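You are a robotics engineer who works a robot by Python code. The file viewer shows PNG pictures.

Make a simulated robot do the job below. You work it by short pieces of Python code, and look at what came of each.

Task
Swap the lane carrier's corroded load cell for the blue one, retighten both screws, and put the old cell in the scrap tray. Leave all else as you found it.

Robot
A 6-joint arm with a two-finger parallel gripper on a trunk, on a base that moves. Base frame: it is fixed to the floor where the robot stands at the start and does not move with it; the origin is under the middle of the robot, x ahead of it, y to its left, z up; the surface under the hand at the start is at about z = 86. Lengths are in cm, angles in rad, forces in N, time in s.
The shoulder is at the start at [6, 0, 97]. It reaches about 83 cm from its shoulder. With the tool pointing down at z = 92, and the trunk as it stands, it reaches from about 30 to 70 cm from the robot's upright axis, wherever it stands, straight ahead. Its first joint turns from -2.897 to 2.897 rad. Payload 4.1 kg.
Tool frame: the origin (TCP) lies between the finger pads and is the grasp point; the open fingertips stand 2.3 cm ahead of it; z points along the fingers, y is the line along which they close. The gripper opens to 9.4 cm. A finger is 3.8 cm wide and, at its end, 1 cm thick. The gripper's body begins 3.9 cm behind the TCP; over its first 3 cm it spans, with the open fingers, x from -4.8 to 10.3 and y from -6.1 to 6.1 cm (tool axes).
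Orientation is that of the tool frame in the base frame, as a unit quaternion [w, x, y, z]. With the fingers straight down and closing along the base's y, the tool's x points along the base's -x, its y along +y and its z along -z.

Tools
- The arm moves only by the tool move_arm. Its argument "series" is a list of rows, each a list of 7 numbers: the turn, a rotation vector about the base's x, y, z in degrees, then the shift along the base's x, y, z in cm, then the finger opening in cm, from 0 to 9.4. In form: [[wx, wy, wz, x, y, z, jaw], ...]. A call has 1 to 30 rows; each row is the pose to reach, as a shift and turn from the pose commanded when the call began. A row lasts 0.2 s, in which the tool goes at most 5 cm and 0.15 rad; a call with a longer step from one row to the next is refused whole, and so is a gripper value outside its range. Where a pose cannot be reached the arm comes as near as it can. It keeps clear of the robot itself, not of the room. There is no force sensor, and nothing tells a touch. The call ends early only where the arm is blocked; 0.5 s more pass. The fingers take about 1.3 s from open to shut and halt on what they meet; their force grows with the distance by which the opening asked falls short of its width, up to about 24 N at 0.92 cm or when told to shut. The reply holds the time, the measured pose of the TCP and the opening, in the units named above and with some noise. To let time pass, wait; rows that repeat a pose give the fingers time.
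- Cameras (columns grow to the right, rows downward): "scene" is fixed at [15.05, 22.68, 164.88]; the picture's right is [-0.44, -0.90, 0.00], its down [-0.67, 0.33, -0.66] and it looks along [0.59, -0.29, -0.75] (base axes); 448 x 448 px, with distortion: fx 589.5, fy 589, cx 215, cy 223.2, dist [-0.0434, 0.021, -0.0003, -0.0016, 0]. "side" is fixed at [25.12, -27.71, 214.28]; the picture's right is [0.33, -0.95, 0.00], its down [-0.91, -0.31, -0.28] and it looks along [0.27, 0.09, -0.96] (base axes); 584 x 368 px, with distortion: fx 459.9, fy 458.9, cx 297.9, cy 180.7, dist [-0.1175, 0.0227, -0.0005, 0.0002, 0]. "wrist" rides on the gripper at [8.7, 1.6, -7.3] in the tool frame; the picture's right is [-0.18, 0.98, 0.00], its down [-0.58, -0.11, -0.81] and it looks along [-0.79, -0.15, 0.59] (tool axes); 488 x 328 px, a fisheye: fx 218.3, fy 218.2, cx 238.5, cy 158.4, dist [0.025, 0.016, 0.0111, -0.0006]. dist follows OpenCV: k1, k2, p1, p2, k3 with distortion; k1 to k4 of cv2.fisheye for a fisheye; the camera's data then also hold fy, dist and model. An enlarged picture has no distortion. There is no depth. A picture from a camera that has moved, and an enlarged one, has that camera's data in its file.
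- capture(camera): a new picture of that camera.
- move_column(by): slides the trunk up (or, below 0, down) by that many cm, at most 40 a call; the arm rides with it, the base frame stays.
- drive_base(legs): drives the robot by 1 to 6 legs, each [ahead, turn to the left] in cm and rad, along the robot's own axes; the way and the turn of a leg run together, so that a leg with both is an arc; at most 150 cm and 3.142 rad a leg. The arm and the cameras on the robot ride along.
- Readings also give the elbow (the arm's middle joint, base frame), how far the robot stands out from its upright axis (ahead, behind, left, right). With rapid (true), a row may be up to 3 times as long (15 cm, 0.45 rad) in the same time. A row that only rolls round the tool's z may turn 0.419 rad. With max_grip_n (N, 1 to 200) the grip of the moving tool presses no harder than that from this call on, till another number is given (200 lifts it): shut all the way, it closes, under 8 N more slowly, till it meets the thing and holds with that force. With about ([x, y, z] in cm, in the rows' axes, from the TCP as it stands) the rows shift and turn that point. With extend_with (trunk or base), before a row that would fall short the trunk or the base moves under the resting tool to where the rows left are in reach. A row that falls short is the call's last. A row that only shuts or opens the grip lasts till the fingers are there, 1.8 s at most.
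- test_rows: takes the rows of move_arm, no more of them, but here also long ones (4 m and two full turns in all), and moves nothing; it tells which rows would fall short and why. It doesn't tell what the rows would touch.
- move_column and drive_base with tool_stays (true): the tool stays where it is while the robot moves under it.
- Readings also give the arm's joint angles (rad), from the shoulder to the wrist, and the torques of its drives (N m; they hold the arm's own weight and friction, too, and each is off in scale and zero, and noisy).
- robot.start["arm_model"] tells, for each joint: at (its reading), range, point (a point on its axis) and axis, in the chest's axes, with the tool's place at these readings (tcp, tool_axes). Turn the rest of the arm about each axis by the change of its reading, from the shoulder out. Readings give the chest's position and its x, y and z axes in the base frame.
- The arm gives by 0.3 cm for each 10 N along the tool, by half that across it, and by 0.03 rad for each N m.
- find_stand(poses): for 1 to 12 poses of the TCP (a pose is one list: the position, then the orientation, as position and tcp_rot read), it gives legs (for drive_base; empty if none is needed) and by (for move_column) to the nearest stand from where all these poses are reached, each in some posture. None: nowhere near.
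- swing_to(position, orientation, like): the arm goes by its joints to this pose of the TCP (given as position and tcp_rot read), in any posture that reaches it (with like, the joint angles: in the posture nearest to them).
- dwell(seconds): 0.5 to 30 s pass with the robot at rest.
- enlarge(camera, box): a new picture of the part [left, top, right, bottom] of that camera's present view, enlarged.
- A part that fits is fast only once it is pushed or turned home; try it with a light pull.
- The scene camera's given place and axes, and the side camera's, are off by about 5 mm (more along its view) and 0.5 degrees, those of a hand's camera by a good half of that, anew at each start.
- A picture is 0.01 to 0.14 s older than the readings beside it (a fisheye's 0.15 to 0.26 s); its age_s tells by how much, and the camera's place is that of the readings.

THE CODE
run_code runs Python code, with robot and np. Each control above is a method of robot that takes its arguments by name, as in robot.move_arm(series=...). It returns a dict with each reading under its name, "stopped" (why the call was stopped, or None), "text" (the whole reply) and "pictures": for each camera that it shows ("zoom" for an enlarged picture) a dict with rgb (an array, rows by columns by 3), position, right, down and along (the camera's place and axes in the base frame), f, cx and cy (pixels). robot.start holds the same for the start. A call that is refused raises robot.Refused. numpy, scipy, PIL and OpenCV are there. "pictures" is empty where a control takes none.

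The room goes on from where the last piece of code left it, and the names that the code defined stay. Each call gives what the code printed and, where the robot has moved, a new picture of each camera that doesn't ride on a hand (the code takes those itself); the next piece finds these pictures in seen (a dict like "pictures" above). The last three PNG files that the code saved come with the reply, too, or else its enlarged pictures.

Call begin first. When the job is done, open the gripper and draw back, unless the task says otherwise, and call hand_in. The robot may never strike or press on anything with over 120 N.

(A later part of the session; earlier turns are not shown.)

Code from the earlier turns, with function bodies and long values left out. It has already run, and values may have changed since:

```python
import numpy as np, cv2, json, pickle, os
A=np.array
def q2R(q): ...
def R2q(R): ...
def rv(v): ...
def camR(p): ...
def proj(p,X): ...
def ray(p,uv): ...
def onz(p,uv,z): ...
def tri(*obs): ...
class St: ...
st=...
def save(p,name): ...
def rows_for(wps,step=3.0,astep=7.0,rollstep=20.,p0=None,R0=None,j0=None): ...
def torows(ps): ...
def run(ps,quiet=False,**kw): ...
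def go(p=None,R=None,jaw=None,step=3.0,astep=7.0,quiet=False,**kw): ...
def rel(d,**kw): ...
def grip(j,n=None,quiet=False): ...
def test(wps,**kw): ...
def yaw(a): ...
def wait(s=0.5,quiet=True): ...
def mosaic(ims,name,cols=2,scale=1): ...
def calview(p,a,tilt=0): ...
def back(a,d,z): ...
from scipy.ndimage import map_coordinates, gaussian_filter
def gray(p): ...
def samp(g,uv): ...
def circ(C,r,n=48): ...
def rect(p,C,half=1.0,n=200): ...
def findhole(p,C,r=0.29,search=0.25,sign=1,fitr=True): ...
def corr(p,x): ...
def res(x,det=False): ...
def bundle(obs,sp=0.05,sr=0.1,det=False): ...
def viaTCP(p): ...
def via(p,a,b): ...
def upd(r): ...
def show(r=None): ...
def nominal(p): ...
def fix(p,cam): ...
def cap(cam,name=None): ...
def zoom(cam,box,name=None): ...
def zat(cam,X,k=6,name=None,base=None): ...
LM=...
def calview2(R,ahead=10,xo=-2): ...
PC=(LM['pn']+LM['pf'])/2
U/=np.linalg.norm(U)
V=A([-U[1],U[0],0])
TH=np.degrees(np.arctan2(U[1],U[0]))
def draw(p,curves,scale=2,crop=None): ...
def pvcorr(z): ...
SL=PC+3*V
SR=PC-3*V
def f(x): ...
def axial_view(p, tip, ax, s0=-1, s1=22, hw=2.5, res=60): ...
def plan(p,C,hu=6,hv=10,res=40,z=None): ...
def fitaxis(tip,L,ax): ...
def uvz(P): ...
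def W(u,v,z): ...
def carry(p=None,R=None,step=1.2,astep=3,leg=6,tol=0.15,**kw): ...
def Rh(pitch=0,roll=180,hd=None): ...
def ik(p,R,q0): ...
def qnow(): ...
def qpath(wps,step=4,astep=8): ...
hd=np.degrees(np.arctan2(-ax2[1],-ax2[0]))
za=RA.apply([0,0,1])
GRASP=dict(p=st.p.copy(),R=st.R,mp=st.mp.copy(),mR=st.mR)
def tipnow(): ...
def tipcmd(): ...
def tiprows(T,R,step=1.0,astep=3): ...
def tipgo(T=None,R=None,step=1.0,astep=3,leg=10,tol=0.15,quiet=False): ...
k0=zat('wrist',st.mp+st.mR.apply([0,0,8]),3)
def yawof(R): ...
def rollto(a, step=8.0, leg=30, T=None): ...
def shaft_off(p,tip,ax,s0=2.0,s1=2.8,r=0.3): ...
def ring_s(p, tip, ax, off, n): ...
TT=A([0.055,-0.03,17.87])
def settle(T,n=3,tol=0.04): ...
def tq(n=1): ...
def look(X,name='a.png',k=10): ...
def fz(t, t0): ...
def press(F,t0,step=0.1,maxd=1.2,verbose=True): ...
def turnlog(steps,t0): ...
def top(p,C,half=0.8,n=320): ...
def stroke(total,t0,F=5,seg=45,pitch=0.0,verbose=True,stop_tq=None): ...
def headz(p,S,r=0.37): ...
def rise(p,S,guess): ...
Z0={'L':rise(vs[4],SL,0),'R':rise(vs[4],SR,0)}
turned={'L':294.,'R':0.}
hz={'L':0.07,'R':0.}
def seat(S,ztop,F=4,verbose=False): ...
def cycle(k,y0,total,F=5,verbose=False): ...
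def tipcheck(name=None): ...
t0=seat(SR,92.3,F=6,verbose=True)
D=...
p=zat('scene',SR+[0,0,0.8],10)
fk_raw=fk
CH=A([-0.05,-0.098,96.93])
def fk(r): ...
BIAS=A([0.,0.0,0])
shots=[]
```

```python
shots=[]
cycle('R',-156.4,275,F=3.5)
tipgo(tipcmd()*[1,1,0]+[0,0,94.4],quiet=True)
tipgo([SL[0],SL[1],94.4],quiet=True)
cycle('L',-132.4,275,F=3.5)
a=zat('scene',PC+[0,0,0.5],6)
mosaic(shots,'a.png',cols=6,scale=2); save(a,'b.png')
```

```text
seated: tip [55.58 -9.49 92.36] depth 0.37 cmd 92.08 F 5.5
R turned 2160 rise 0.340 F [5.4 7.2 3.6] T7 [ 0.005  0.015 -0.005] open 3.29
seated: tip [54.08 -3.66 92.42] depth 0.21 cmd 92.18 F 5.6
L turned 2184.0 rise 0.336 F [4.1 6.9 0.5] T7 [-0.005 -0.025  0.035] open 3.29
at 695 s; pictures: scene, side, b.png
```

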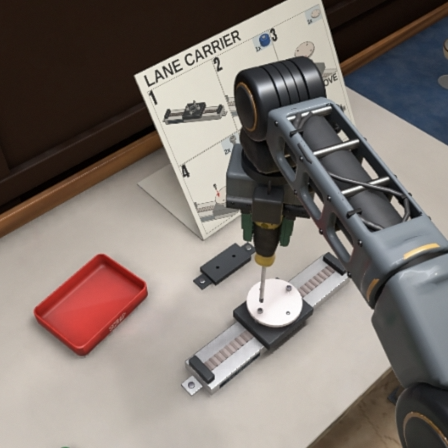

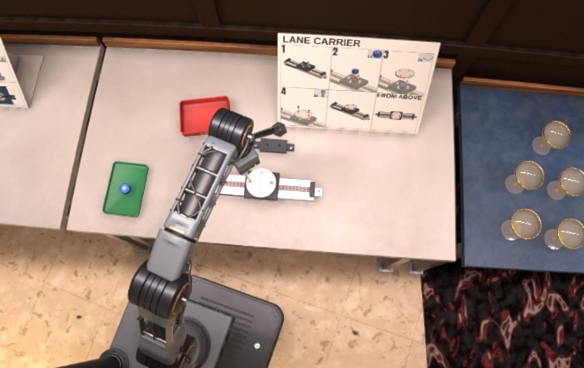

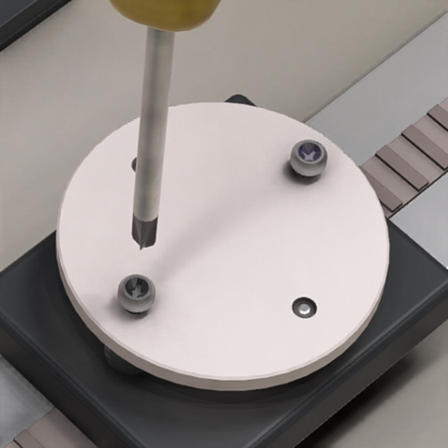

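```python
def park_driver():
    tipgo(tipcmd()*[1,1,0]+[0,0,94.6],quiet=True)
    rollto(hd-180)
    tipgo(W(9,14,94),Rh(90,180,hd),step=1.2,quiet=True)
    tipgo(W(8,12,87.5),quiet=True)
    tipgo(W(10,0,87.3),Rh(65,180,hd),quiet=True)
    tipgo(W(18.4,0,87.3),Rh(30,180,hd),quiet=True)
    T=GRASP['p']+GRASP['R'].apply(TT)
    tipgo(T+[0,0,0.7],GRASP['R'])
    for dz in (0.3,0.1,0):
        tipgo(T+[0,0,dz],step=0.2,quiet=True); wait(quiet=False)
park_driver()
a=zat('wrist',st.mp+st.mR.apply([0,0,8]),3); b=zat('side',W(8,0,87),4)
mosaic([k0,a,b],'a.png',cols=3)
```

```text
t 718.5 fk [ 45.41 -35.41  88.82] err [-0.16 -0.01 -0.05] rerr [-0.19  0.16 -0.11] open 3.29 stop None | tq [-1.53, -17.75, -0.79, -5.68, 0.71, 1.41, -0.11]
t 719.6 fk [ 45.51 -35.38  88.31] err [-0.07  0.01 -0.16] rerr [-0.03  0.27 -0.06] open 3.29 stop None | tq [-1.21, -17.97, -0.67, -5.63, 0.6, 1.39, -0.14]
t 720.7 fk [ 45.5  -35.36  88.29] err [-0.07  0.04  0.02] rerr [-0.11  0.16  0.02] open 3.29 stop None | tq [-1.17, -17.8, -0.76, -5.59, 0.61, 1.41, -0.15]
t 721.7 fk [ 45.44 -35.45  88.19] err [-0.13 -0.06  0.02] rerr [-0.09  0.07 -0.07] open 3.29 stop None | tq [-1.11, -17.07, -0.8, -5.22, 0.48, 1.12, -0.16]
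at 722 s; pictures: scene, side, a.png
```

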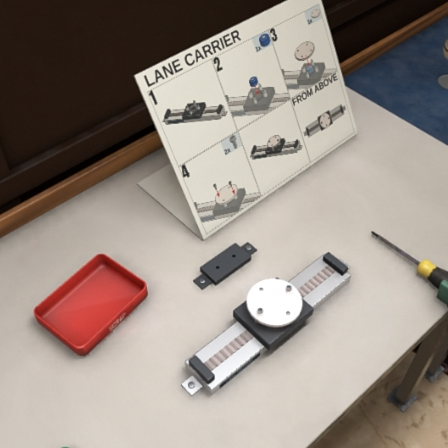

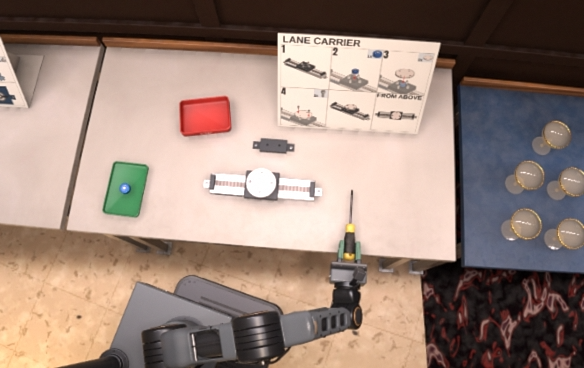

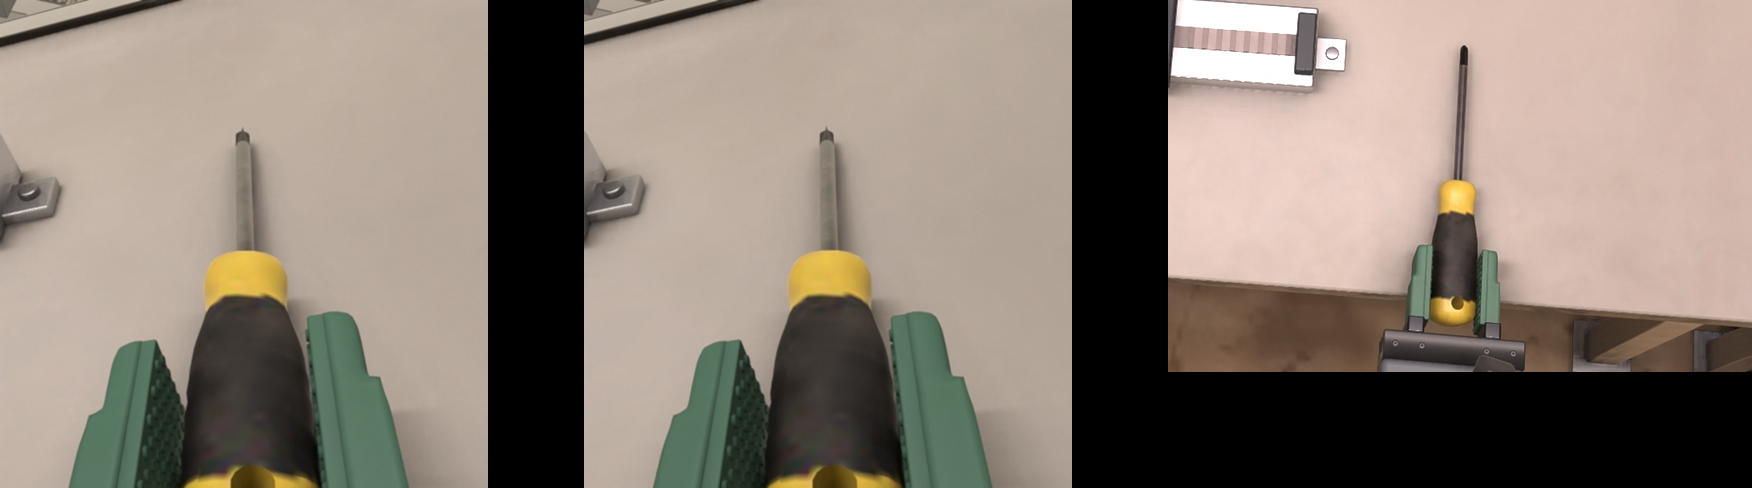

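```python
def leave_driver():
    grip(0,n=4,quiet=True); grip(5.6); grip(6.0,n=200,quiet=True)
    go(st.p+[0,0,0.2],quiet=True)
    go(st.p-8*za,step=1.2,quiet=True); wait()
    p=zat('side',W(8,0,87),4)
    go(st.p+[0,0,12],quiet=True)
    go(W(4,6,104),Rh(90,180,hd),astep=6,quiet=True); st.yaw=hd-180
    return p
def spin(a,step=8):
    n=max(1,int(np.ceil(abs(a-st.yaw)/step))); ps=[(st.p,yaw(st.yaw+(a-st.yaw)*i/n),st.jaw) for i in range(1,n+1)]
    while ps: ch,ps=ps[:20],ps[20:]; run(ch,quiet=True)
    st.yaw=a
pk=leave_driver()
spin(TH)
FT=2.32
go([SL[0],SL[1],99],jaw=2.2,quiet=True)
go([SL[0],SL[1],95.4],step=1,quiet=True); wait(quiet=False)
a=zat('wrist',SL+[0,0,0.6],8)
mosaic([pk,draw(a,[circ(SL+[0,0,.74],.37),circ(SL+[0,0,.34],.46)],scale=1)],'a.png')
```

```text
t 723.0 fk [ 45.43 -35.44  88.09] err [-0.14 -0.04 -0.08] rerr [-0.1   0.1  -0.06] open 5.66 stop None | tq [-1.27, -17.25, -0.73, -5.31, 0.5, 1.22, -0.16]
t 740.1 fk [54.04 -3.62 95.35] err [-0.07  0.04 -0.05] rerr [-0.01 -0.15  0.28] open 2.25 stop None | tq [-1.25, -15.16, -0.72, -7.65, -0.05, 0.17, -0.16]
at 740 s; pictures: scene, side, a.png
```

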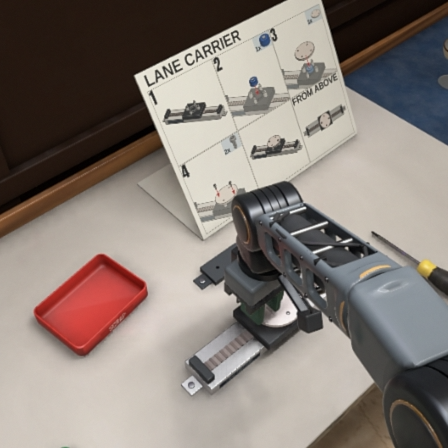

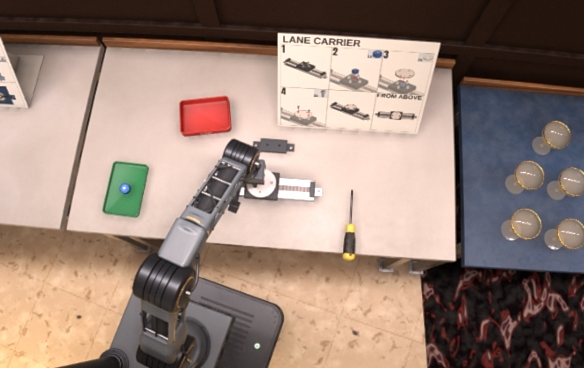

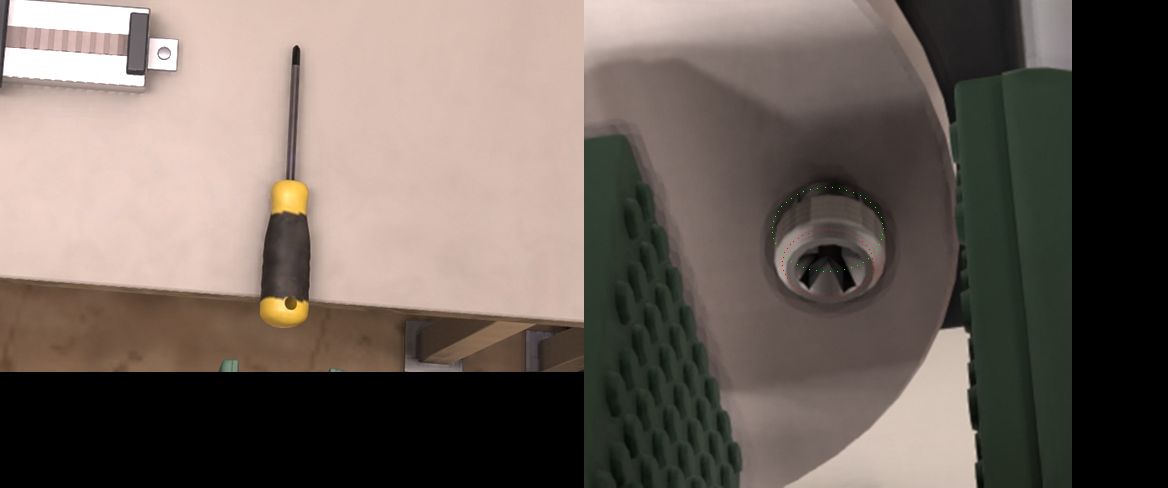

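```python
go([SL[0],SL[1],94.45],step=0.4,quiet=True); t0=tq(2); show()
grip(0,n=7); wait(); grip(0,n=14); t=tq(); print((t-t0).round(2))
im=[zat('wrist',st.mp-[0,0,2.5],8)]
for i in range(4):
    rel([0,0,0.1],quiet=True); t=tq(); print(st.mp.round(2),'F %.1f'%fz(t,t0),(t-t0).round(2),st.r['opening'])
    if fz(t,t0)<-4: break
im.append(zat('wrist',st.mp-[0,0,2.5],8))
mosaic(im,'a.png')
```

```text
t 742.1 fk [53.98 -3.71 94.4 ] err [-0.13 -0.05 -0.05] rerr [-0.01 -0.09  0.28] open 2.25 stop None | tq [-1.14, -15.06, -0.71, -7.49, -0.04, 0.16, -0.14]
t 743.7 fk [54.01 -3.62 94.31] err [-0.1   0.04 -0.14] rerr [-0.01 -0.09  0.4 ] open 0.84 stop None | tq [-1.26, -15.1, -0.77, -7.38, -0.05, 0.17, -0.15]
t 744.9 fk [54.01 -3.62 94.31] err [-0.1   0.04 -0.14] rerr [-0.01 -0.09  0.4 ] open 0.82 stop None | tq [-1.28, -15.06, -0.76, -7.35, 0.0, 0.15, -0.15]
[-0.08  0.19 -0.02  0.11  0.02 -0.01 -0.01]
[53.95 -3.61 94.4 ] F 0.1 [-0.08  0.12 -0.08 -0.03  0.02 -0.02  0.  ] 0.81
[53.96 -3.61 94.56] F 0.2 [-0.02  0.19  0.07 -0.03 -0.01 -0.02  0.  ] 0.81
[53.98 -3.62 94.68] F 0.4 [-0.07  0.3   0.04 -0.01 -0.02 -0.01 -0.01] 0.81
[53.99 -3.62 94.87] F 0.4 [ 0.03  0.3  -0.12 -0.01  0.   -0.03  0.01] 0.81
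at 749 s; pictures: scene, side, a.png
```

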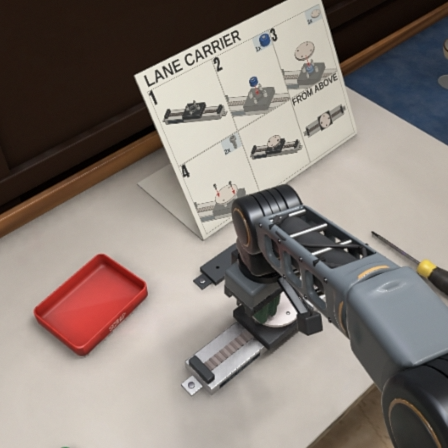

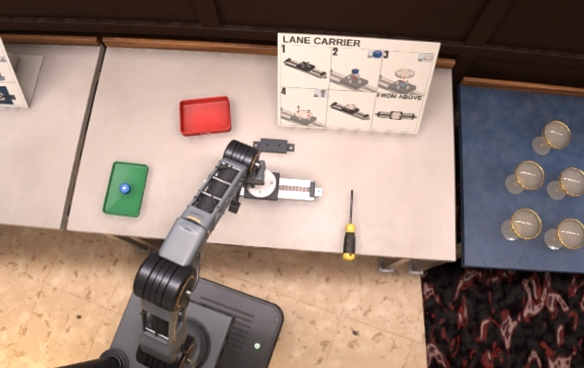

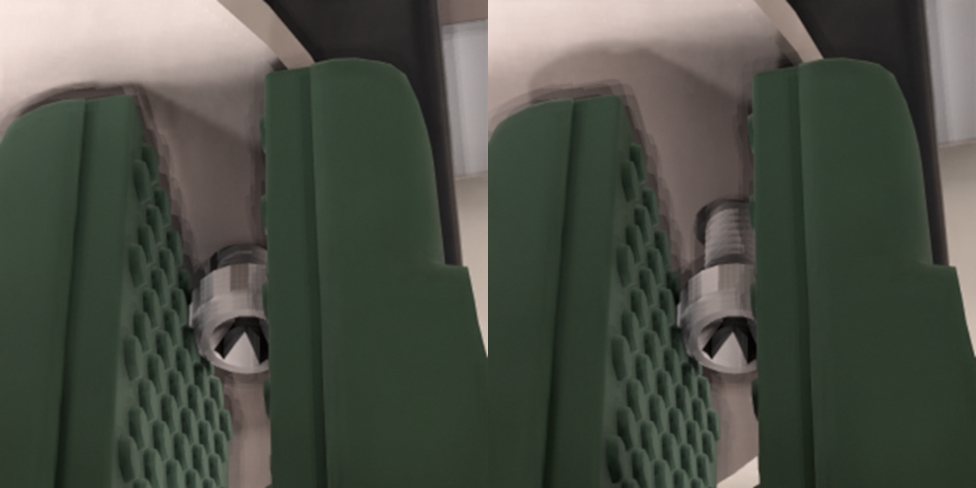

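```python
rel([0,0,1.7],step=0.3); wait()
a=zat('wrist',st.mp-[0,0,2.9],10); b=zat('scene',st.mp-[0,0,3],10)
C=st.mp+st.mR.apply([0.1,0.02,2.1])
def sdraw(p,C,ax,L=1.0,scale=2):
    return draw(p,[circ(C,.46),circ(C+[0,0,.4],.37),circ(C-[0,0,L],.25),[C-[0,0,s] for s in np.arange(0,L,0.05)]],scale=scale)
mosaic([sdraw(a,C,None,scale=1.5),sdraw(b,C,None,scale=1.5)],'a.png')
```

```text
t 750.7 fk [54.01 -3.71 96.44] err [-0.1  -0.05 -0.11] rerr [-0.    0.02  0.28] open 0.81 stop None | tq [-0.87, -14.51, -0.75, -7.74, -0.03, 0.22, -0.17]
at 751 s; pictures: scene, side, a.png
```

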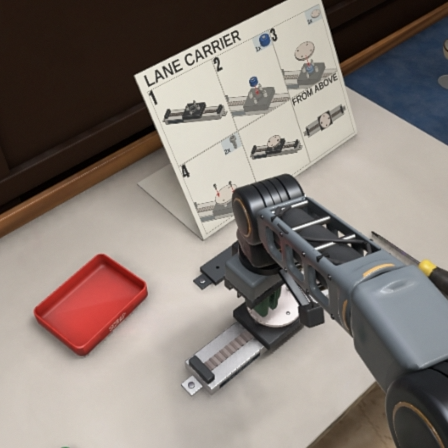

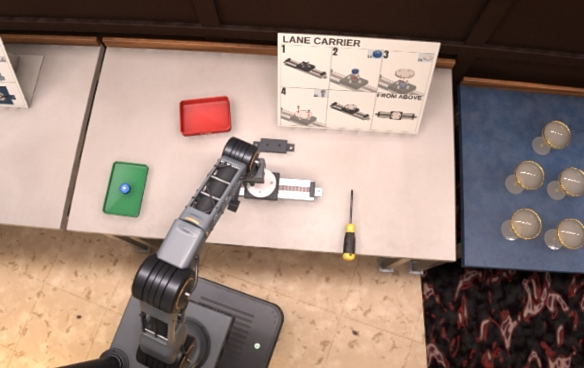

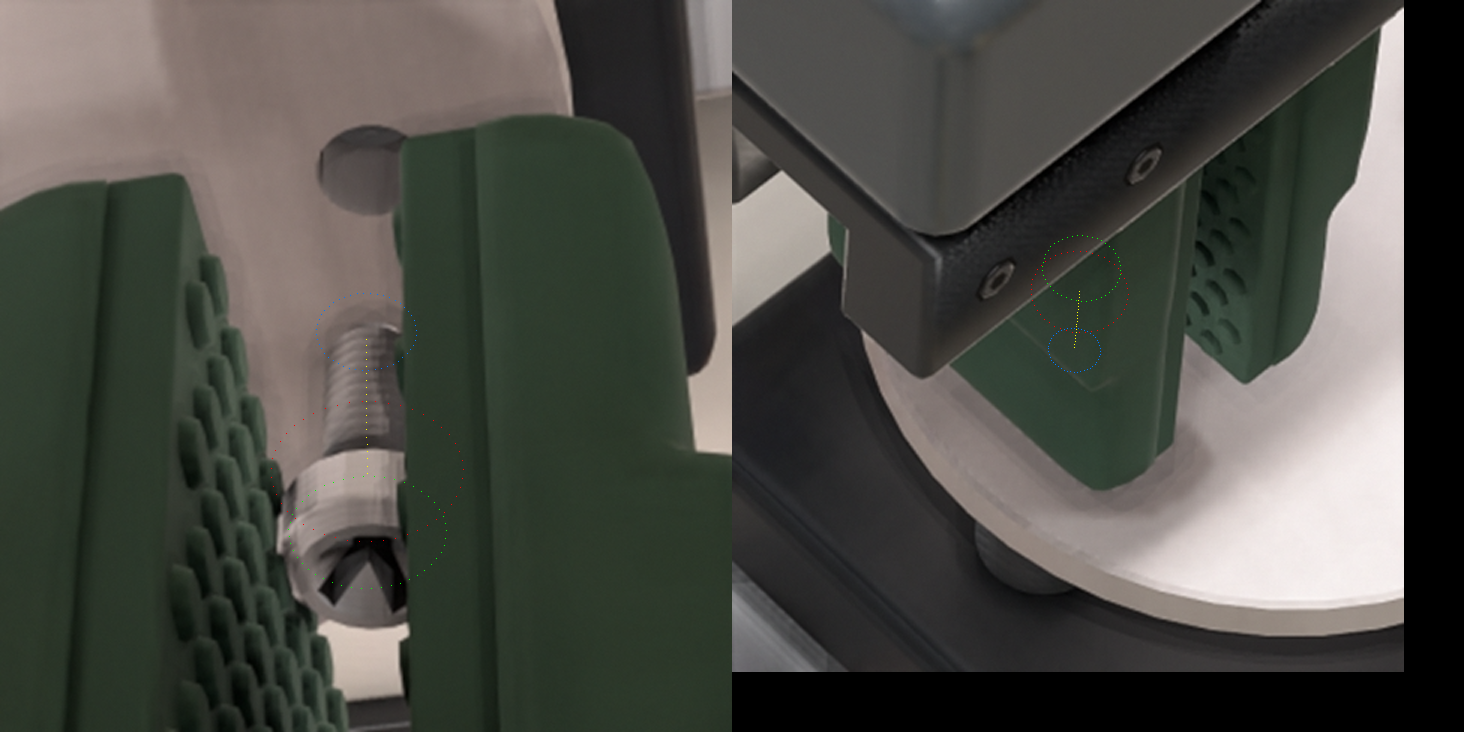

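```python
def findarc(p,C,r,search=0.25,sign=1,keep=0.6,step=0.02):
    # fixed-radius circle fit that uses only the best part of the rim
    g=np.log(gaussian_filter(gray(p),0.8)+10); C=A(C,float); n=64; k=int(n*keep)
    def sc(x):
        c=C+[x[0],x[1],0]
        d=sign*(samp(g,proj(p,circ(c,r+0.015,n)))-samp(g,proj(p,circ(c,r-0.015,n))))
        d=np.sort(np.sign(d)*np.sqrt(np.abs(d)))[-k:]; return -d.mean()
    s=np.arange(-search,search+1e-6,step); b=min((sc([u,v]),u,v) for u in s for v in s)
    s=np.arange(-step,step+1e-6,0.004); b=min((sc([b[1]+u,b[2]+v]),b[1]+u,b[2]+v) for u in s for v in s)
    return C+[b[1],b[2],0],-b[0]
def intool(p,X): return p['tR'].inv().apply(A(X)-p['tp'])
c,s=findarc(a,SL,0.28,sign=1); print('plate hole',c-SL,s,intool(a,c))
SO=A([-0.09,0.0,2.1])
def sdraw(p,SO,L=1.0,extra=[],scale=1.5):
    C=p['tp']+p['tR'].apply(SO)
    return draw(p,[circ(C,.46,90),circ(C+[0,0,.4],.37,90),circ(C-[0,0,L],.21,60)]+extra,scale=scale)
ov=sdraw(a,SO,extra=[circ(c,.28,90)])
def over(C,h,SO,L=1.0): return A(C)+[0,0,h]-st.R.apply(SO+[0,0,L])
B=LM['bl']
carry(over(B,0,SO)*[1,1,0]+[0,0,96.3]-4*U,step=1.0); carry(over(B,1.2,SO),step=1.0); wait()
a2=zat('wrist',B+[0,0,0.6],8); c,s=findarc(a2,B,0.285); print(c-B,s,intool(a2,c))
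mosaic([ov,sdraw(a2,SO,extra=[circ(c,.285,90)])],'a.png')
```

```text
plate hole [-0.074 -0.026  0.   ] 0.5922402357494052 [-0.029  0.02   4.541]
t 754.0 fk [63.4  -4.42 96.22] err [-0.12  0.1  -0.08] rerr [-0.    0.09  0.28] open 0.81 stop None | tq [-1.43, -19.86, -0.79, -7.49, -0.05, 0.06, -0.11]
t 756.2 fk [67.2  -3.54 91.38] err [-0.18 -0.03 -0.02] rerr [-0.01 -0.04  0.4 ] open 0.81 stop None | tq [-1.28, -21.7, -0.78, -7.54, -0.05, 0.04, -0.14]
[-0.022  0.034  0.   ] 0.5612422942416149 [-0.267  0.021  4.207]
at 757 s; pictures: scene, side, a.png
```

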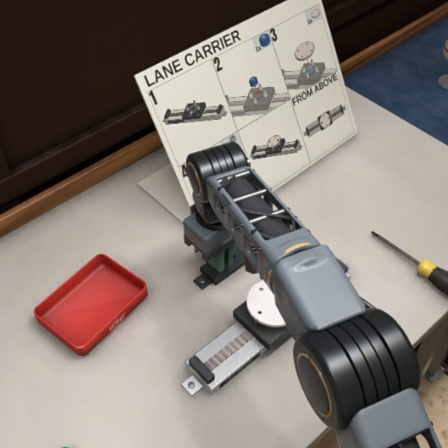

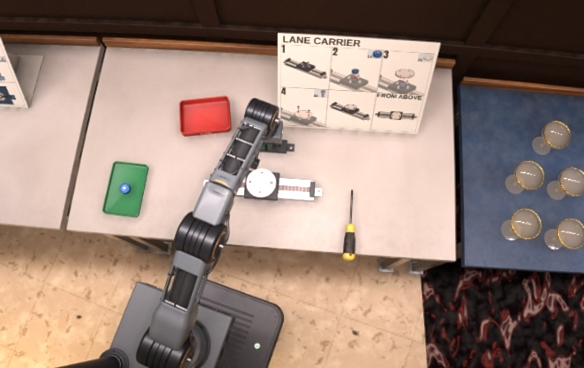

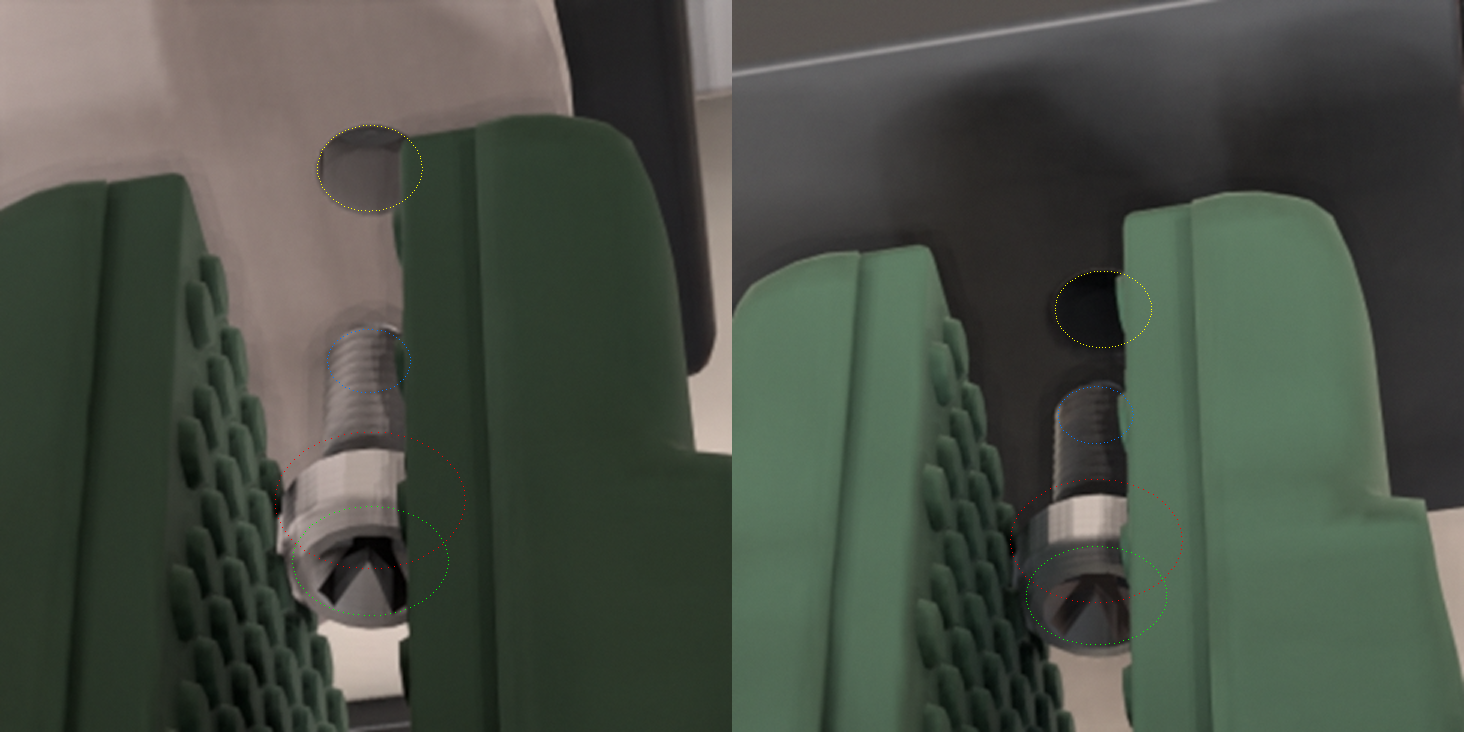

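```python
SO=A([-0.12,-0.02,2.05]); LS=1.05
def align(B,SO,r=0.285,tol=0.035,n=4,sign=1,k=8,L=None):
    for i in range(n):
        wait(); p=zat('wrist',B+[0,0,0.6],k); c,s=findarc(p,B,r,sign=sign,search=0.2); e=c-(p['tp']+p['tR'].apply(SO+[0,0,L or LS])); 
        print('hole-B',(c-B).round(3)[:2],'score %.2f'%s,'need u %.3f v %.3f'%(e@U,e@V),'tip height %.2f'%-e[2]); e[2]=0
        if np.linalg.norm(e)<tol or i==n-1: break
        rel(e*0.85,quiet=True)
    return p,c
rel(0.15*U+0.04*V+[0,0,-0.7],step=0.3,quiet=True)
p,c=align(B,SO)
ov=[sdraw(p,SO,LS,extra=[circ(c,.285,90)])]
t0=tq(2)
def descend(d,t0,step=0.1,F=1.8):
    for i in range(int(round(d/step))):
        rel([0,0,-step],quiet=True); t=tq(); f=fz(t,t0); print('z %.2f cmd %.2f'%(st.mp[2],st.p[2]),'F %.1f'%f,(t-t0).round(2),st.r['opening'])
        if f>F: return False
    return True
ok=descend(0.8,t0)
p=zat('wrist',B+[0,0,0.6],8); ov.append(sdraw(p,SO,LS,extra=[circ(B,.285,90)])); mosaic(ov,'a.png')
```

```text
hole-B [-0.036 -0.036] score 0.82 need u -0.176 v -0.060 tip height 0.42
hole-B [-0.148 -0.152] score 0.56 need u -0.137 v -0.069 tip height 0.49
hole-B [ 0.064 -0.052] score 0.51 need u 0.261 v 0.048 tip height 0.53
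hole-B [-0.064 -0.16 ] score 0.58 need u -0.142 v -0.074 tip height 0.48
z 90.59 cmd 90.60 F 0.5 [ 0.03  0.38 -0.01 -0.   -0.01  0.01  0.  ] 0.81
z 90.58 cmd 90.50 F -0.3 [-0.07 -0.25  0.1   0.   -0.01 -0.02 -0.01] 0.81
z 90.33 cmd 90.40 F 0.2 [ 0.04  0.21  0.04 -0.05 -0.02  0.02 -0.01] 0.81
z 90.32 cmd 90.30 F -0.5 [ 0.   -0.41  0.15  0.08 -0.01 -0.01 -0.01] 0.81
z 90.13 cmd 90.20 F -0.1 [-0.05 -0.07  0.07 -0.07  0.02  0.02  0.  ] 0.81
z 90.10 cmd 90.10 F -0.2 [ 0.11 -0.15  0.07 -0.08 -0.03  0.01 -0.01] 0.81
z 89.91 cmd 90.00 F -0.1 [-0.08 -0.08  0.03 -0.04 -0.01 -0.    0.  ] 0.81
z 89.87 cmd 89.90 F 0.0 [ 0.03  0.12  0.12 -0.19 -0.01  0.01 -0.01] 0.81
at 770 s; pictures: scene, side, a.png
```

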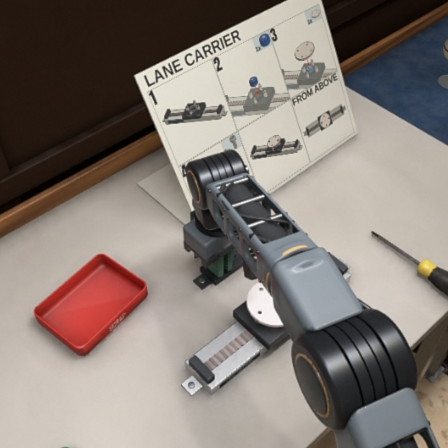

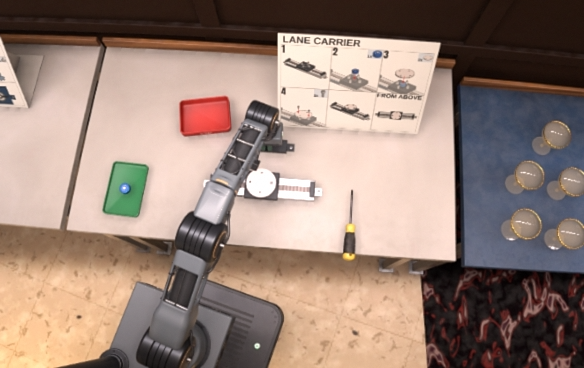

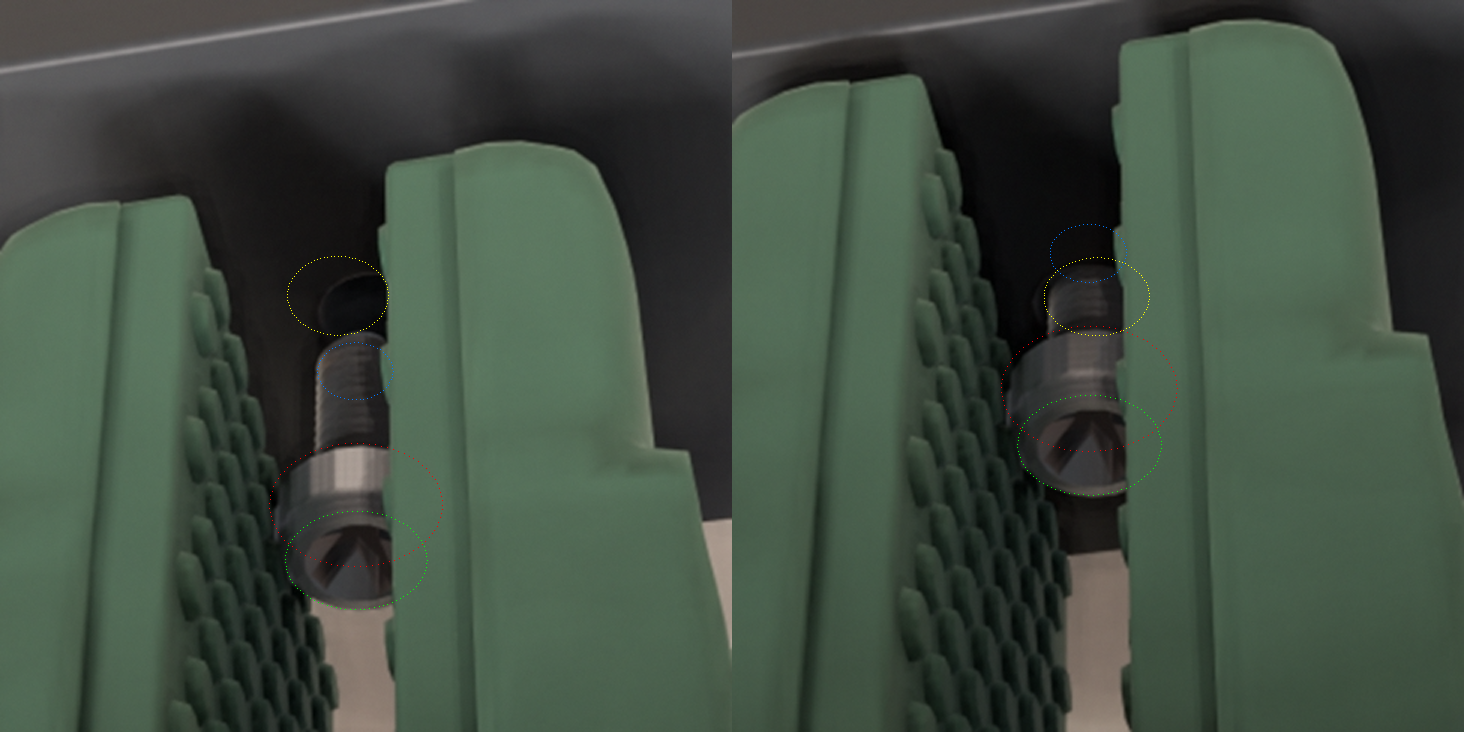

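```python
ok=descend(0.4,t0)
grip(2.2); rel([0,0,2.5],step=0.8,quiet=True); wait()
p=zat('wrist',B+[0,0,0.3],8)
def hdraw(p,C,scale=1.5): return draw(p,[circ(C,.46,90),circ(A(C)+[0,0,.4],.37,90)],scale=scale)
mosaic([hdraw(p,B)],'a.png')
```

```text
z 89.71 cmd 89.80 F 0.0 [ 0.17 -0.01  0.08  0.07 -0.01  0.01  0.  ] 0.81
z 89.68 cmd 89.70 F -0.2 [-0.04 -0.15  0.04 -0.   -0.02 -0.    0.01] 0.81
z 89.68 cmd 89.60 F 0.0 [ 0.02 -0.04  0.06  0.08 -0.01  0.01 -0.01] 0.81
z 89.62 cmd 89.50 F 1.5 [-0.01  0.9   0.1   0.62  0.    0.05 -0.01] 0.81
t 774.7 fk [67.39 -3.55 89.42] err [-0.11 -0.04 -0.08] rerr [-0.01  0.02  0.28] open 2.19 stop None | tq [-1.22, -20.8, -0.71, -7.69, -0.01, 0.03, -0.14]
at 776 s; pictures: scene, side, a.png
```

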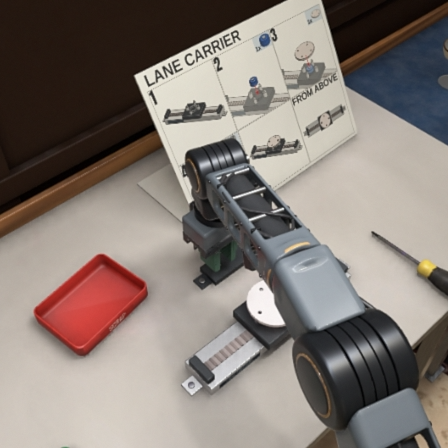

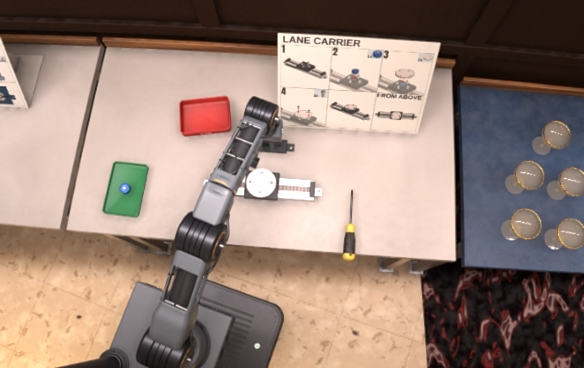

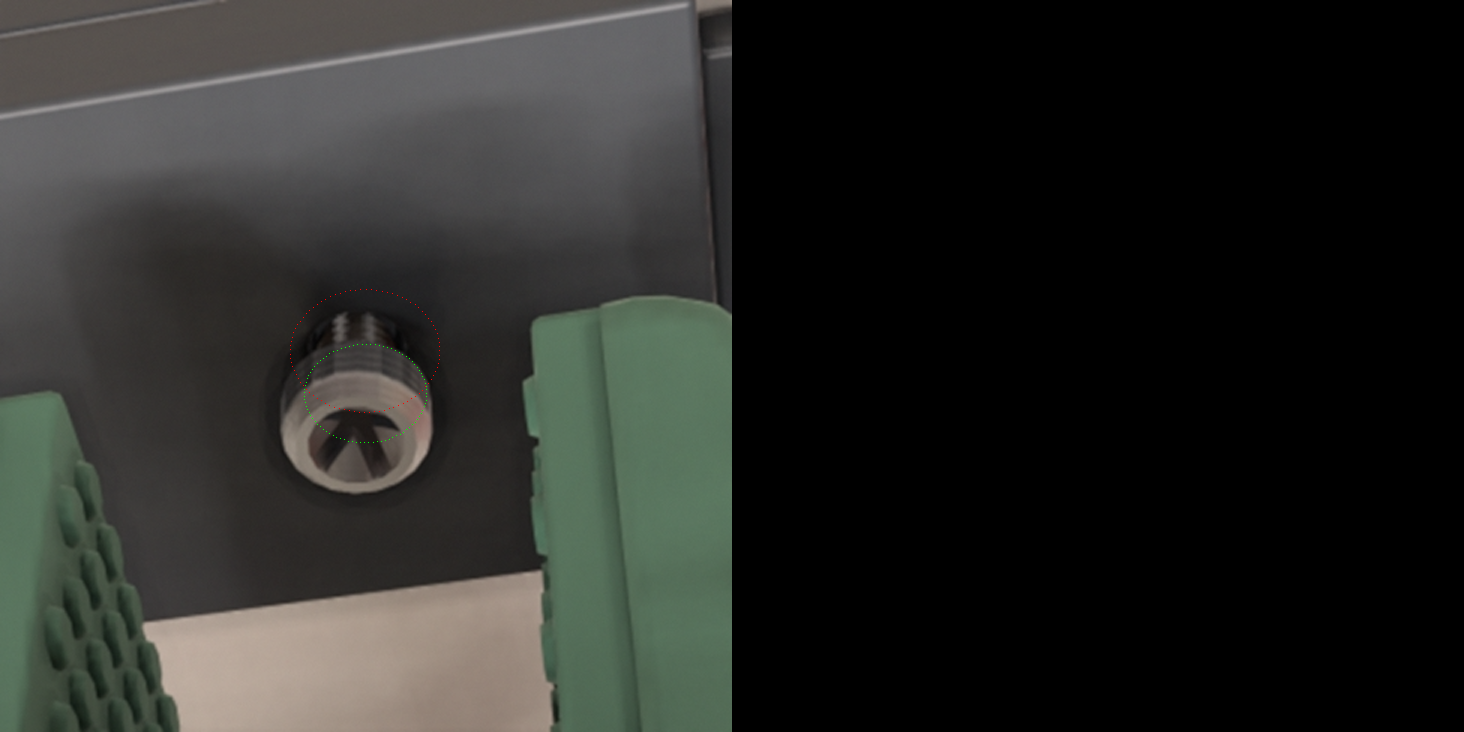

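```python
def findarc(p,C,r,search=0.25,sign=1,keep=0.85,step=0.02,mask=None):
    g=np.log(gaussian_filter(gray(p),0.8)+10); C=A(C,float); n=72
    f=p['rgb'].astype(float); bad=(f[...,1]>1.08*f[...,0]+2)&(f[...,1]>1.02*f[...,2])
    bad=cv2.morphologyEx(bad.astype(np.uint8),cv2.MORPH_OPEN,np.ones((3,3),np.uint8))
    if mask is not None: bad=bad|mask
    bad=cv2.dilate(bad,np.ones((7,7),np.uint8)).astype(float)
    def sc(x):
        c=C+[x[0],x[1],0]; uo=proj(p,circ(c,r+0.015,n)); ui=proj(p,circ(c,r-0.015,n))
        d=sign*(samp(g,uo)-samp(g,ui))*(samp(bad,uo)<0.01)*(samp(bad,ui)<0.01)
        return -np.mean(np.sign(d)*np.sqrt(np.abs(d)))
    s=np.arange(-search,search+1e-6,step); b=min((sc([u,v]),u,v) for u in s for v in s)
    s=np.arange(-step,step+1e-6,0.004); b=min((sc([b[1]+u,b[2]+v]),b[1]+u,b[2]+v) for u in s for v in s)
    return C+[b[1],b[2],0],-b[0]
def smask(p,SO,L):
    C=p['tp']+p['tR'].apply(SO); m=np.zeros(p['rgb'].shape[:2],np.uint8)
    for pts in (np.vstack([circ(C,.27),circ(C-[0,0,L+0.02],.27)]),np.vstack([circ(C,.48),circ(C+[0,0,.4],.48)])):
        cv2.fillConvexPoly(m,cv2.convexHull(proj(p,pts).astype(np.int32)),1)
    return m
rel([0,0,4.5],step=1.5,quiet=True)
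go([SR[0]+0.08,SR[1]+0.02,96.5],step=2,quiet=True)
go([SR[0]+0.08,SR[1]+0.02,94.5],step=0.5,quiet=True); t0=tq(2); show()
im=[hdraw(zat('wrist',SR+[0,0,0.5],8),SR+[0,0,.34],1)]
grip(0,n=7,quiet=True); wait(); grip(0,n=14,quiet=True); t=tq(); show()
gR=(st.mp.copy(),st.mR); print(st.mR.inv().apply(SR+[0,0,.34]-st.mp))
im.append(hdraw(zat('wrist',SR+[0,0,0.5],8),SR+[0,0,.34],1))
for i in range(4):
    rel([0,0,0.1],quiet=True); t=tq(); print(st.mp.round(2),'F %.1f'%fz(t,t0),(t-t0).round(2),st.r['opening'])
    if fz(t,t0)<-4: break
im.append(zat('wrist',st.mp-[0,0,2.5],8))
mosaic(im,'a.png',cols=3)
```

```text
t 781.5 fk [55.62 -9.4  94.49] err [-0.08  0.05 -0.01] rerr [-0.02 -0.09  0.4 ] open 2.19 stop None | tq [-1.34, -16.28, -0.8, -7.58, -0.06, 0.16, -0.14]
t 784.3 fk [55.62 -9.43 94.49] err [-0.08  0.01 -0.01] rerr [-0.12 -0.07  0.33] open 0.81 stop None | tq [-1.26, -16.11, -0.75, -7.41, -0.01, 0.16, -0.14]
[ 0.006 -0.03   2.244]
[55.65 -9.4  94.6 ] F 0.0 [-0.02  0.03  0.07  0.    0.02  0.02  0.02] 0.81
[55.63 -9.4  94.6 ] F 0.3 [ 0.09  0.14  0.07  0.06  0.02 -0.01  0.  ] 0.81
[55.6  -9.5  94.77] F 0.4 [ 0.04  0.23  0.05  0.08 -0.02 -0.01 -0.01] 0.81
[55.62 -9.5  94.93] F 0.3 [ 0.04  0.2   0.    0.03 -0.   -0.01  0.01] 0.81
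at 788 s; pictures: scene, side, a.png
```

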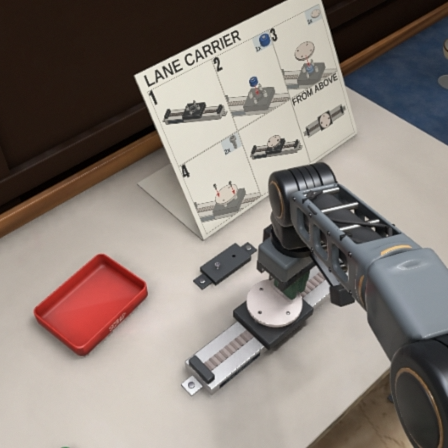

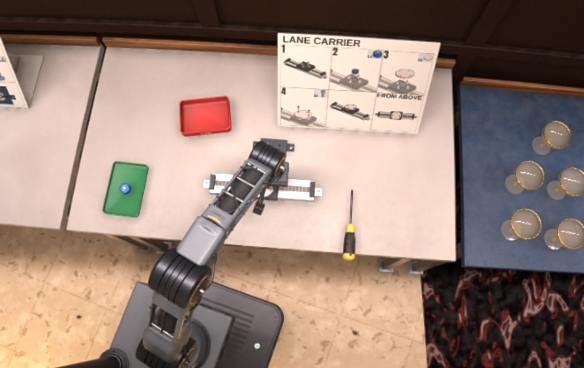

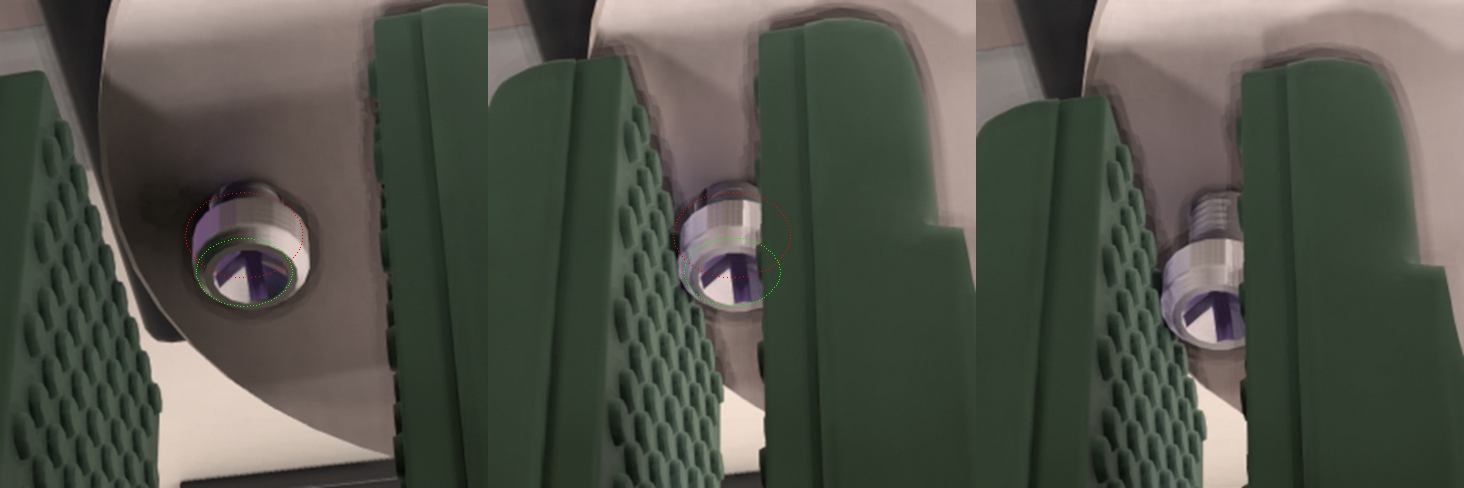

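```python
def align(B,SO,r=0.285,tol=0.045,n=3,sign=1,k=8,gain=0.7):
    for i in range(n):
        wait(); p=zat('wrist',B+[0,0,0.6],k); c,s=findarc(p,B,r,sign=sign,search=0.16,mask=smask(p,SO,LS)); e=c-(p['tp']+p['tR'].apply(SO+[0,0,LS]))
        print('hole-B',(c-B).round(3)[:2],'score %.2f'%s,'need u %.3f v %.3f'%(e@U,e@V),'tip height %.2f'%-e[2]); e[2]=0
        if np.linalg.norm(e)<tol or i==n-1: break
        rel(e*gain,quiet=True)
    return p,c
rel([0,0,1.6],step=0.3,quiet=True)
SO=A([-0.03,-0.01,2.21]); B=LM['br']
carry(over(B,0,SO)*[1,1,0]+[0,0,96.3]-4*U,step=1.0); carry(over(B,1.5,SO,LS)+0.1*U,step=1.0); go(over(B,0.7,SO,LS)+0.1*U,step=0.4)
p,c=align(B,SO)
mosaic([sdraw(p,SO,LS,extra=[circ(c,.285,90)])],'a.png',cols=1)
```

```text
t 792.1 fk [64.38 -8.02 96.18] err [-0.1  -0.05 -0.12] rerr [-0.11  0.04  0.3 ] open 0.81 stop None | tq [-1.35, -20.52, -0.76, -7.5, -0.04, 0.04, -0.12]
t 794.5 fk [68.27 -6.9  91.82] err [-0.17  0.04 -0.04] rerr [-0.12 -0.03  0.29] open 0.81 stop None | tq [-0.89, -21.33, -0.75, -8.23, -0.07, 0.15, -0.18]
t 795.2 fk [68.35 -6.87 90.98] err [-0.1   0.06 -0.08] rerr [-0.01 -0.09  0.28] open 0.81 stop None | tq [-1.46, -22.55, -0.76, -7.83, -0.05, 0.08, -0.12]
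hole-B [0.024 0.016] score 0.35 need u -0.005 v -0.074 tip height 0.66
hole-B [-0.028 -0.008] score 0.28 need u 0.011 v 0.025 tip height 0.61
at 797 s; pictures: scene, side, a.png
```

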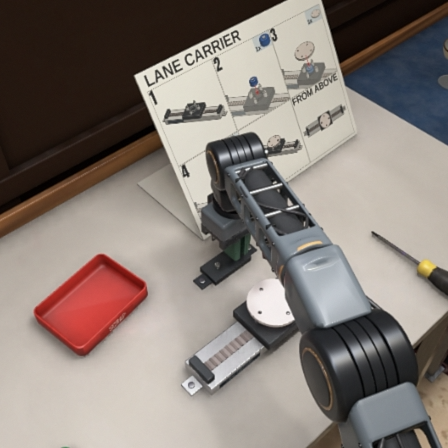

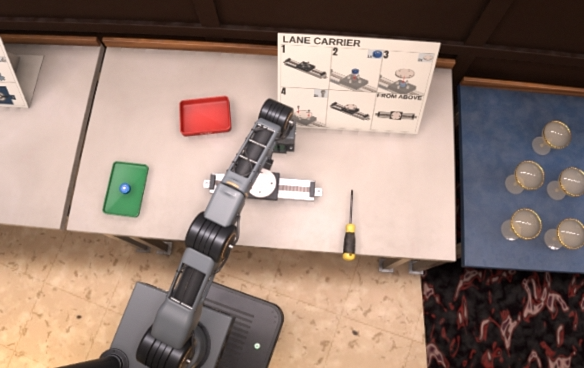

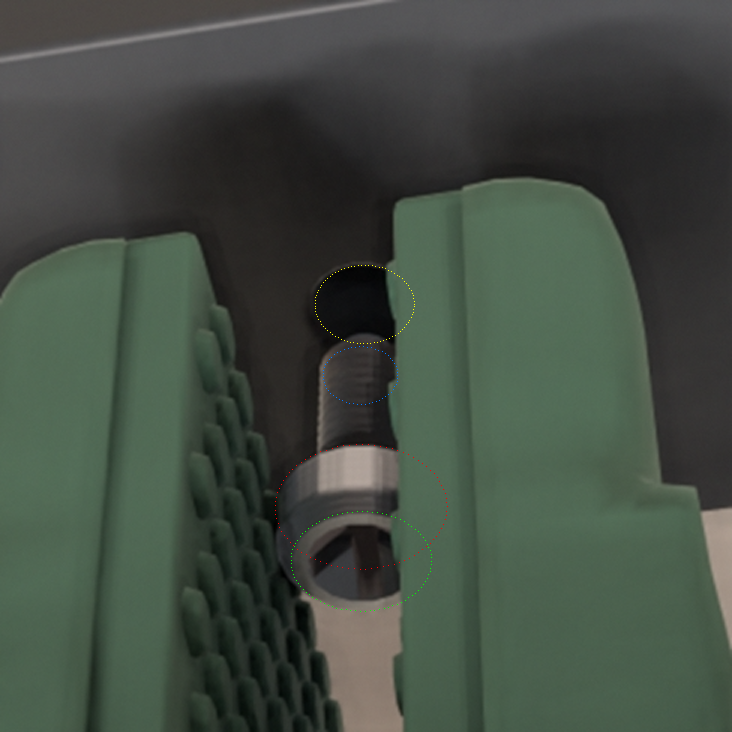

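```python
LS=1.2
t0=tq(2)
ok=descend(1.4,t0,F=1.2)
p=zat('wrist',B+[0,0,0.6],8); print(st.mp[2]-SO[2]-B[2])
mosaic([sdraw(p,SO,LS,extra=[circ(B,.285,90)])],'a.png',cols=1)
```

```text
z 90.94 cmd 90.96 F -0.1 [-0.05 -0.06  0.08 -0.04  0.02  0.01  0.  ] 0.81
z 90.82 cmd 90.86 F 0.0 [-0.09  0.04 -0.1  -0.06  0.   -0.02 -0.02] 0.81
z 90.69 cmd 90.76 F -0.1 [ 0.02  0.03  0.01 -0.16 -0.01  0.    0.01] 0.81
z 90.62 cmd 90.66 F -0.1 [-0.01 -0.06 -0.02 -0.11 -0.01 -0.02 -0.01] 0.81
z 90.59 cmd 90.56 F 0.5 [-0.04  0.32  0.02  0.12  0.    0.    0.01] 0.81
z 90.53 cmd 90.46 F 2.8 [-0.08  1.8  -0.03  0.9   0.02  0.07 -0.01] 0.81
1.217766225308182
at 804 s; pictures: scene, side, a.png
```

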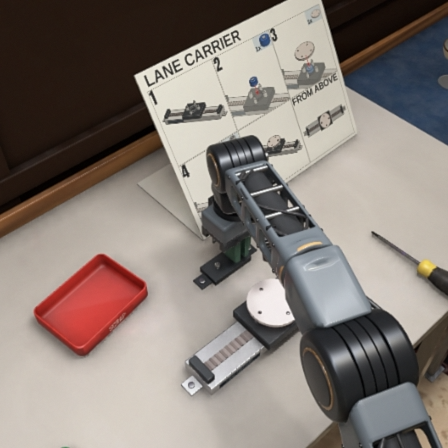

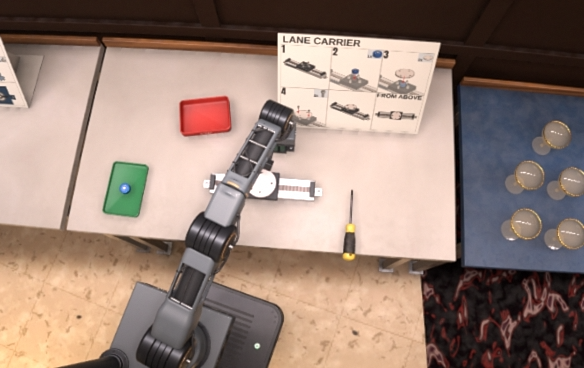

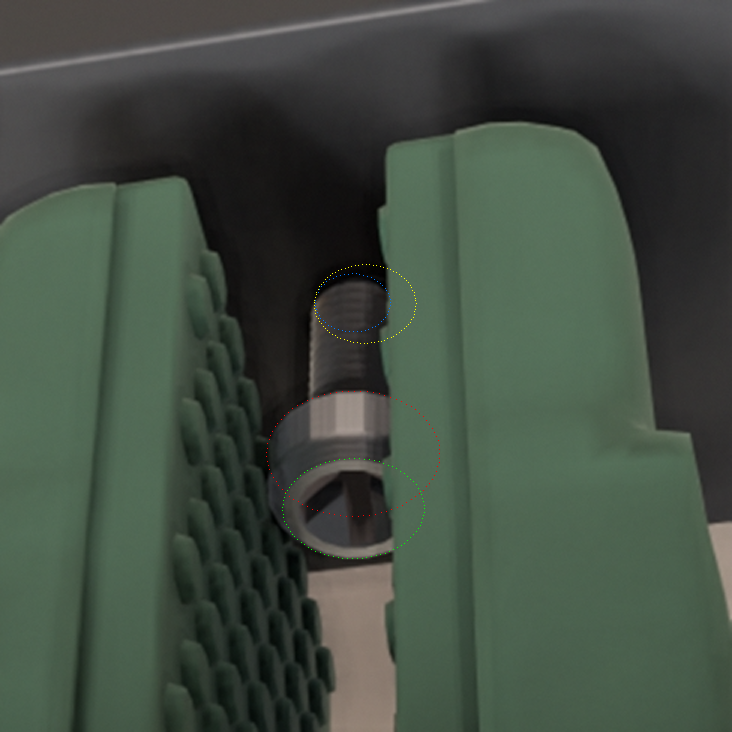

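```python
def bright(im,g=0.5): return (255*(im/255.)**g).astype(np.uint8)
q=dict(p); q['rgb']=bright(p['rgb']); ov=[sdraw(q,SO,LS,extra=[circ(B,.285,90)])]
rel(0.06*V-0.02*U+[0,0,0.08],quiet=True); t=tq(); print(st.mp,(t-t0).round(2))
ok=descend(0.9,t0,F=1.5)
p=zat('wrist',B+[0,0,0.6],8); print(st.mp[2]-SO[2]-B[2])
q=dict(p); q['rgb']=bright(p['rgb']); ov.append(sdraw(q,SO,LS,extra=[circ(B,.285,90)]))
mosaic(ov,'a.png')
```

```text
[68.318 -6.992 90.438] [-0.05 -0.24  0.03 -0.15 -0.02  0.    0.01]
z 90.34 cmd 90.44 F -0.2 [-0.08 -0.11 -0.07 -0.12 -0.02  0.02  0.  ] 0.81
z 90.34 cmd 90.34 F -0.0 [-0.03 -0.01 -0.04 -0.05  0.    0.01 -0.01] 0.81
z 90.27 cmd 90.24 F -0.2 [ 0.01 -0.09  0.04 -0.09 -0.01  0.02 -0.01] 0.81
z 90.20 cmd 90.14 F -0.2 [ 0.02 -0.08 -0.06 -0.13 -0.01  0.01  0.  ] 0.81
z 89.97 cmd 90.04 F -0.2 [-0.04 -0.14  0.01 -0.04  0.    0.03  0.  ] 0.81
z 89.91 cmd 89.94 F -0.2 [-0.01 -0.08 -0.07 -0.16 -0.03  0.05  0.  ] 0.81
z 89.84 cmd 89.84 F -0.2 [-0.06 -0.16 -0.08 -0.06 -0.01  0.02 -0.01] 0.81
z 89.72 cmd 89.74 F 0.1 [ 0.28  0.01  0.01  0.07 -0.1   0.14  0.  ] 0.81
z 89.68 cmd 89.64 F 2.4 [ 0.07  1.59 -0.04  0.7  -0.04  0.11  0.  ] 0.81
0.3684270483633014
at 813 s; pictures: scene, side, a.png
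```

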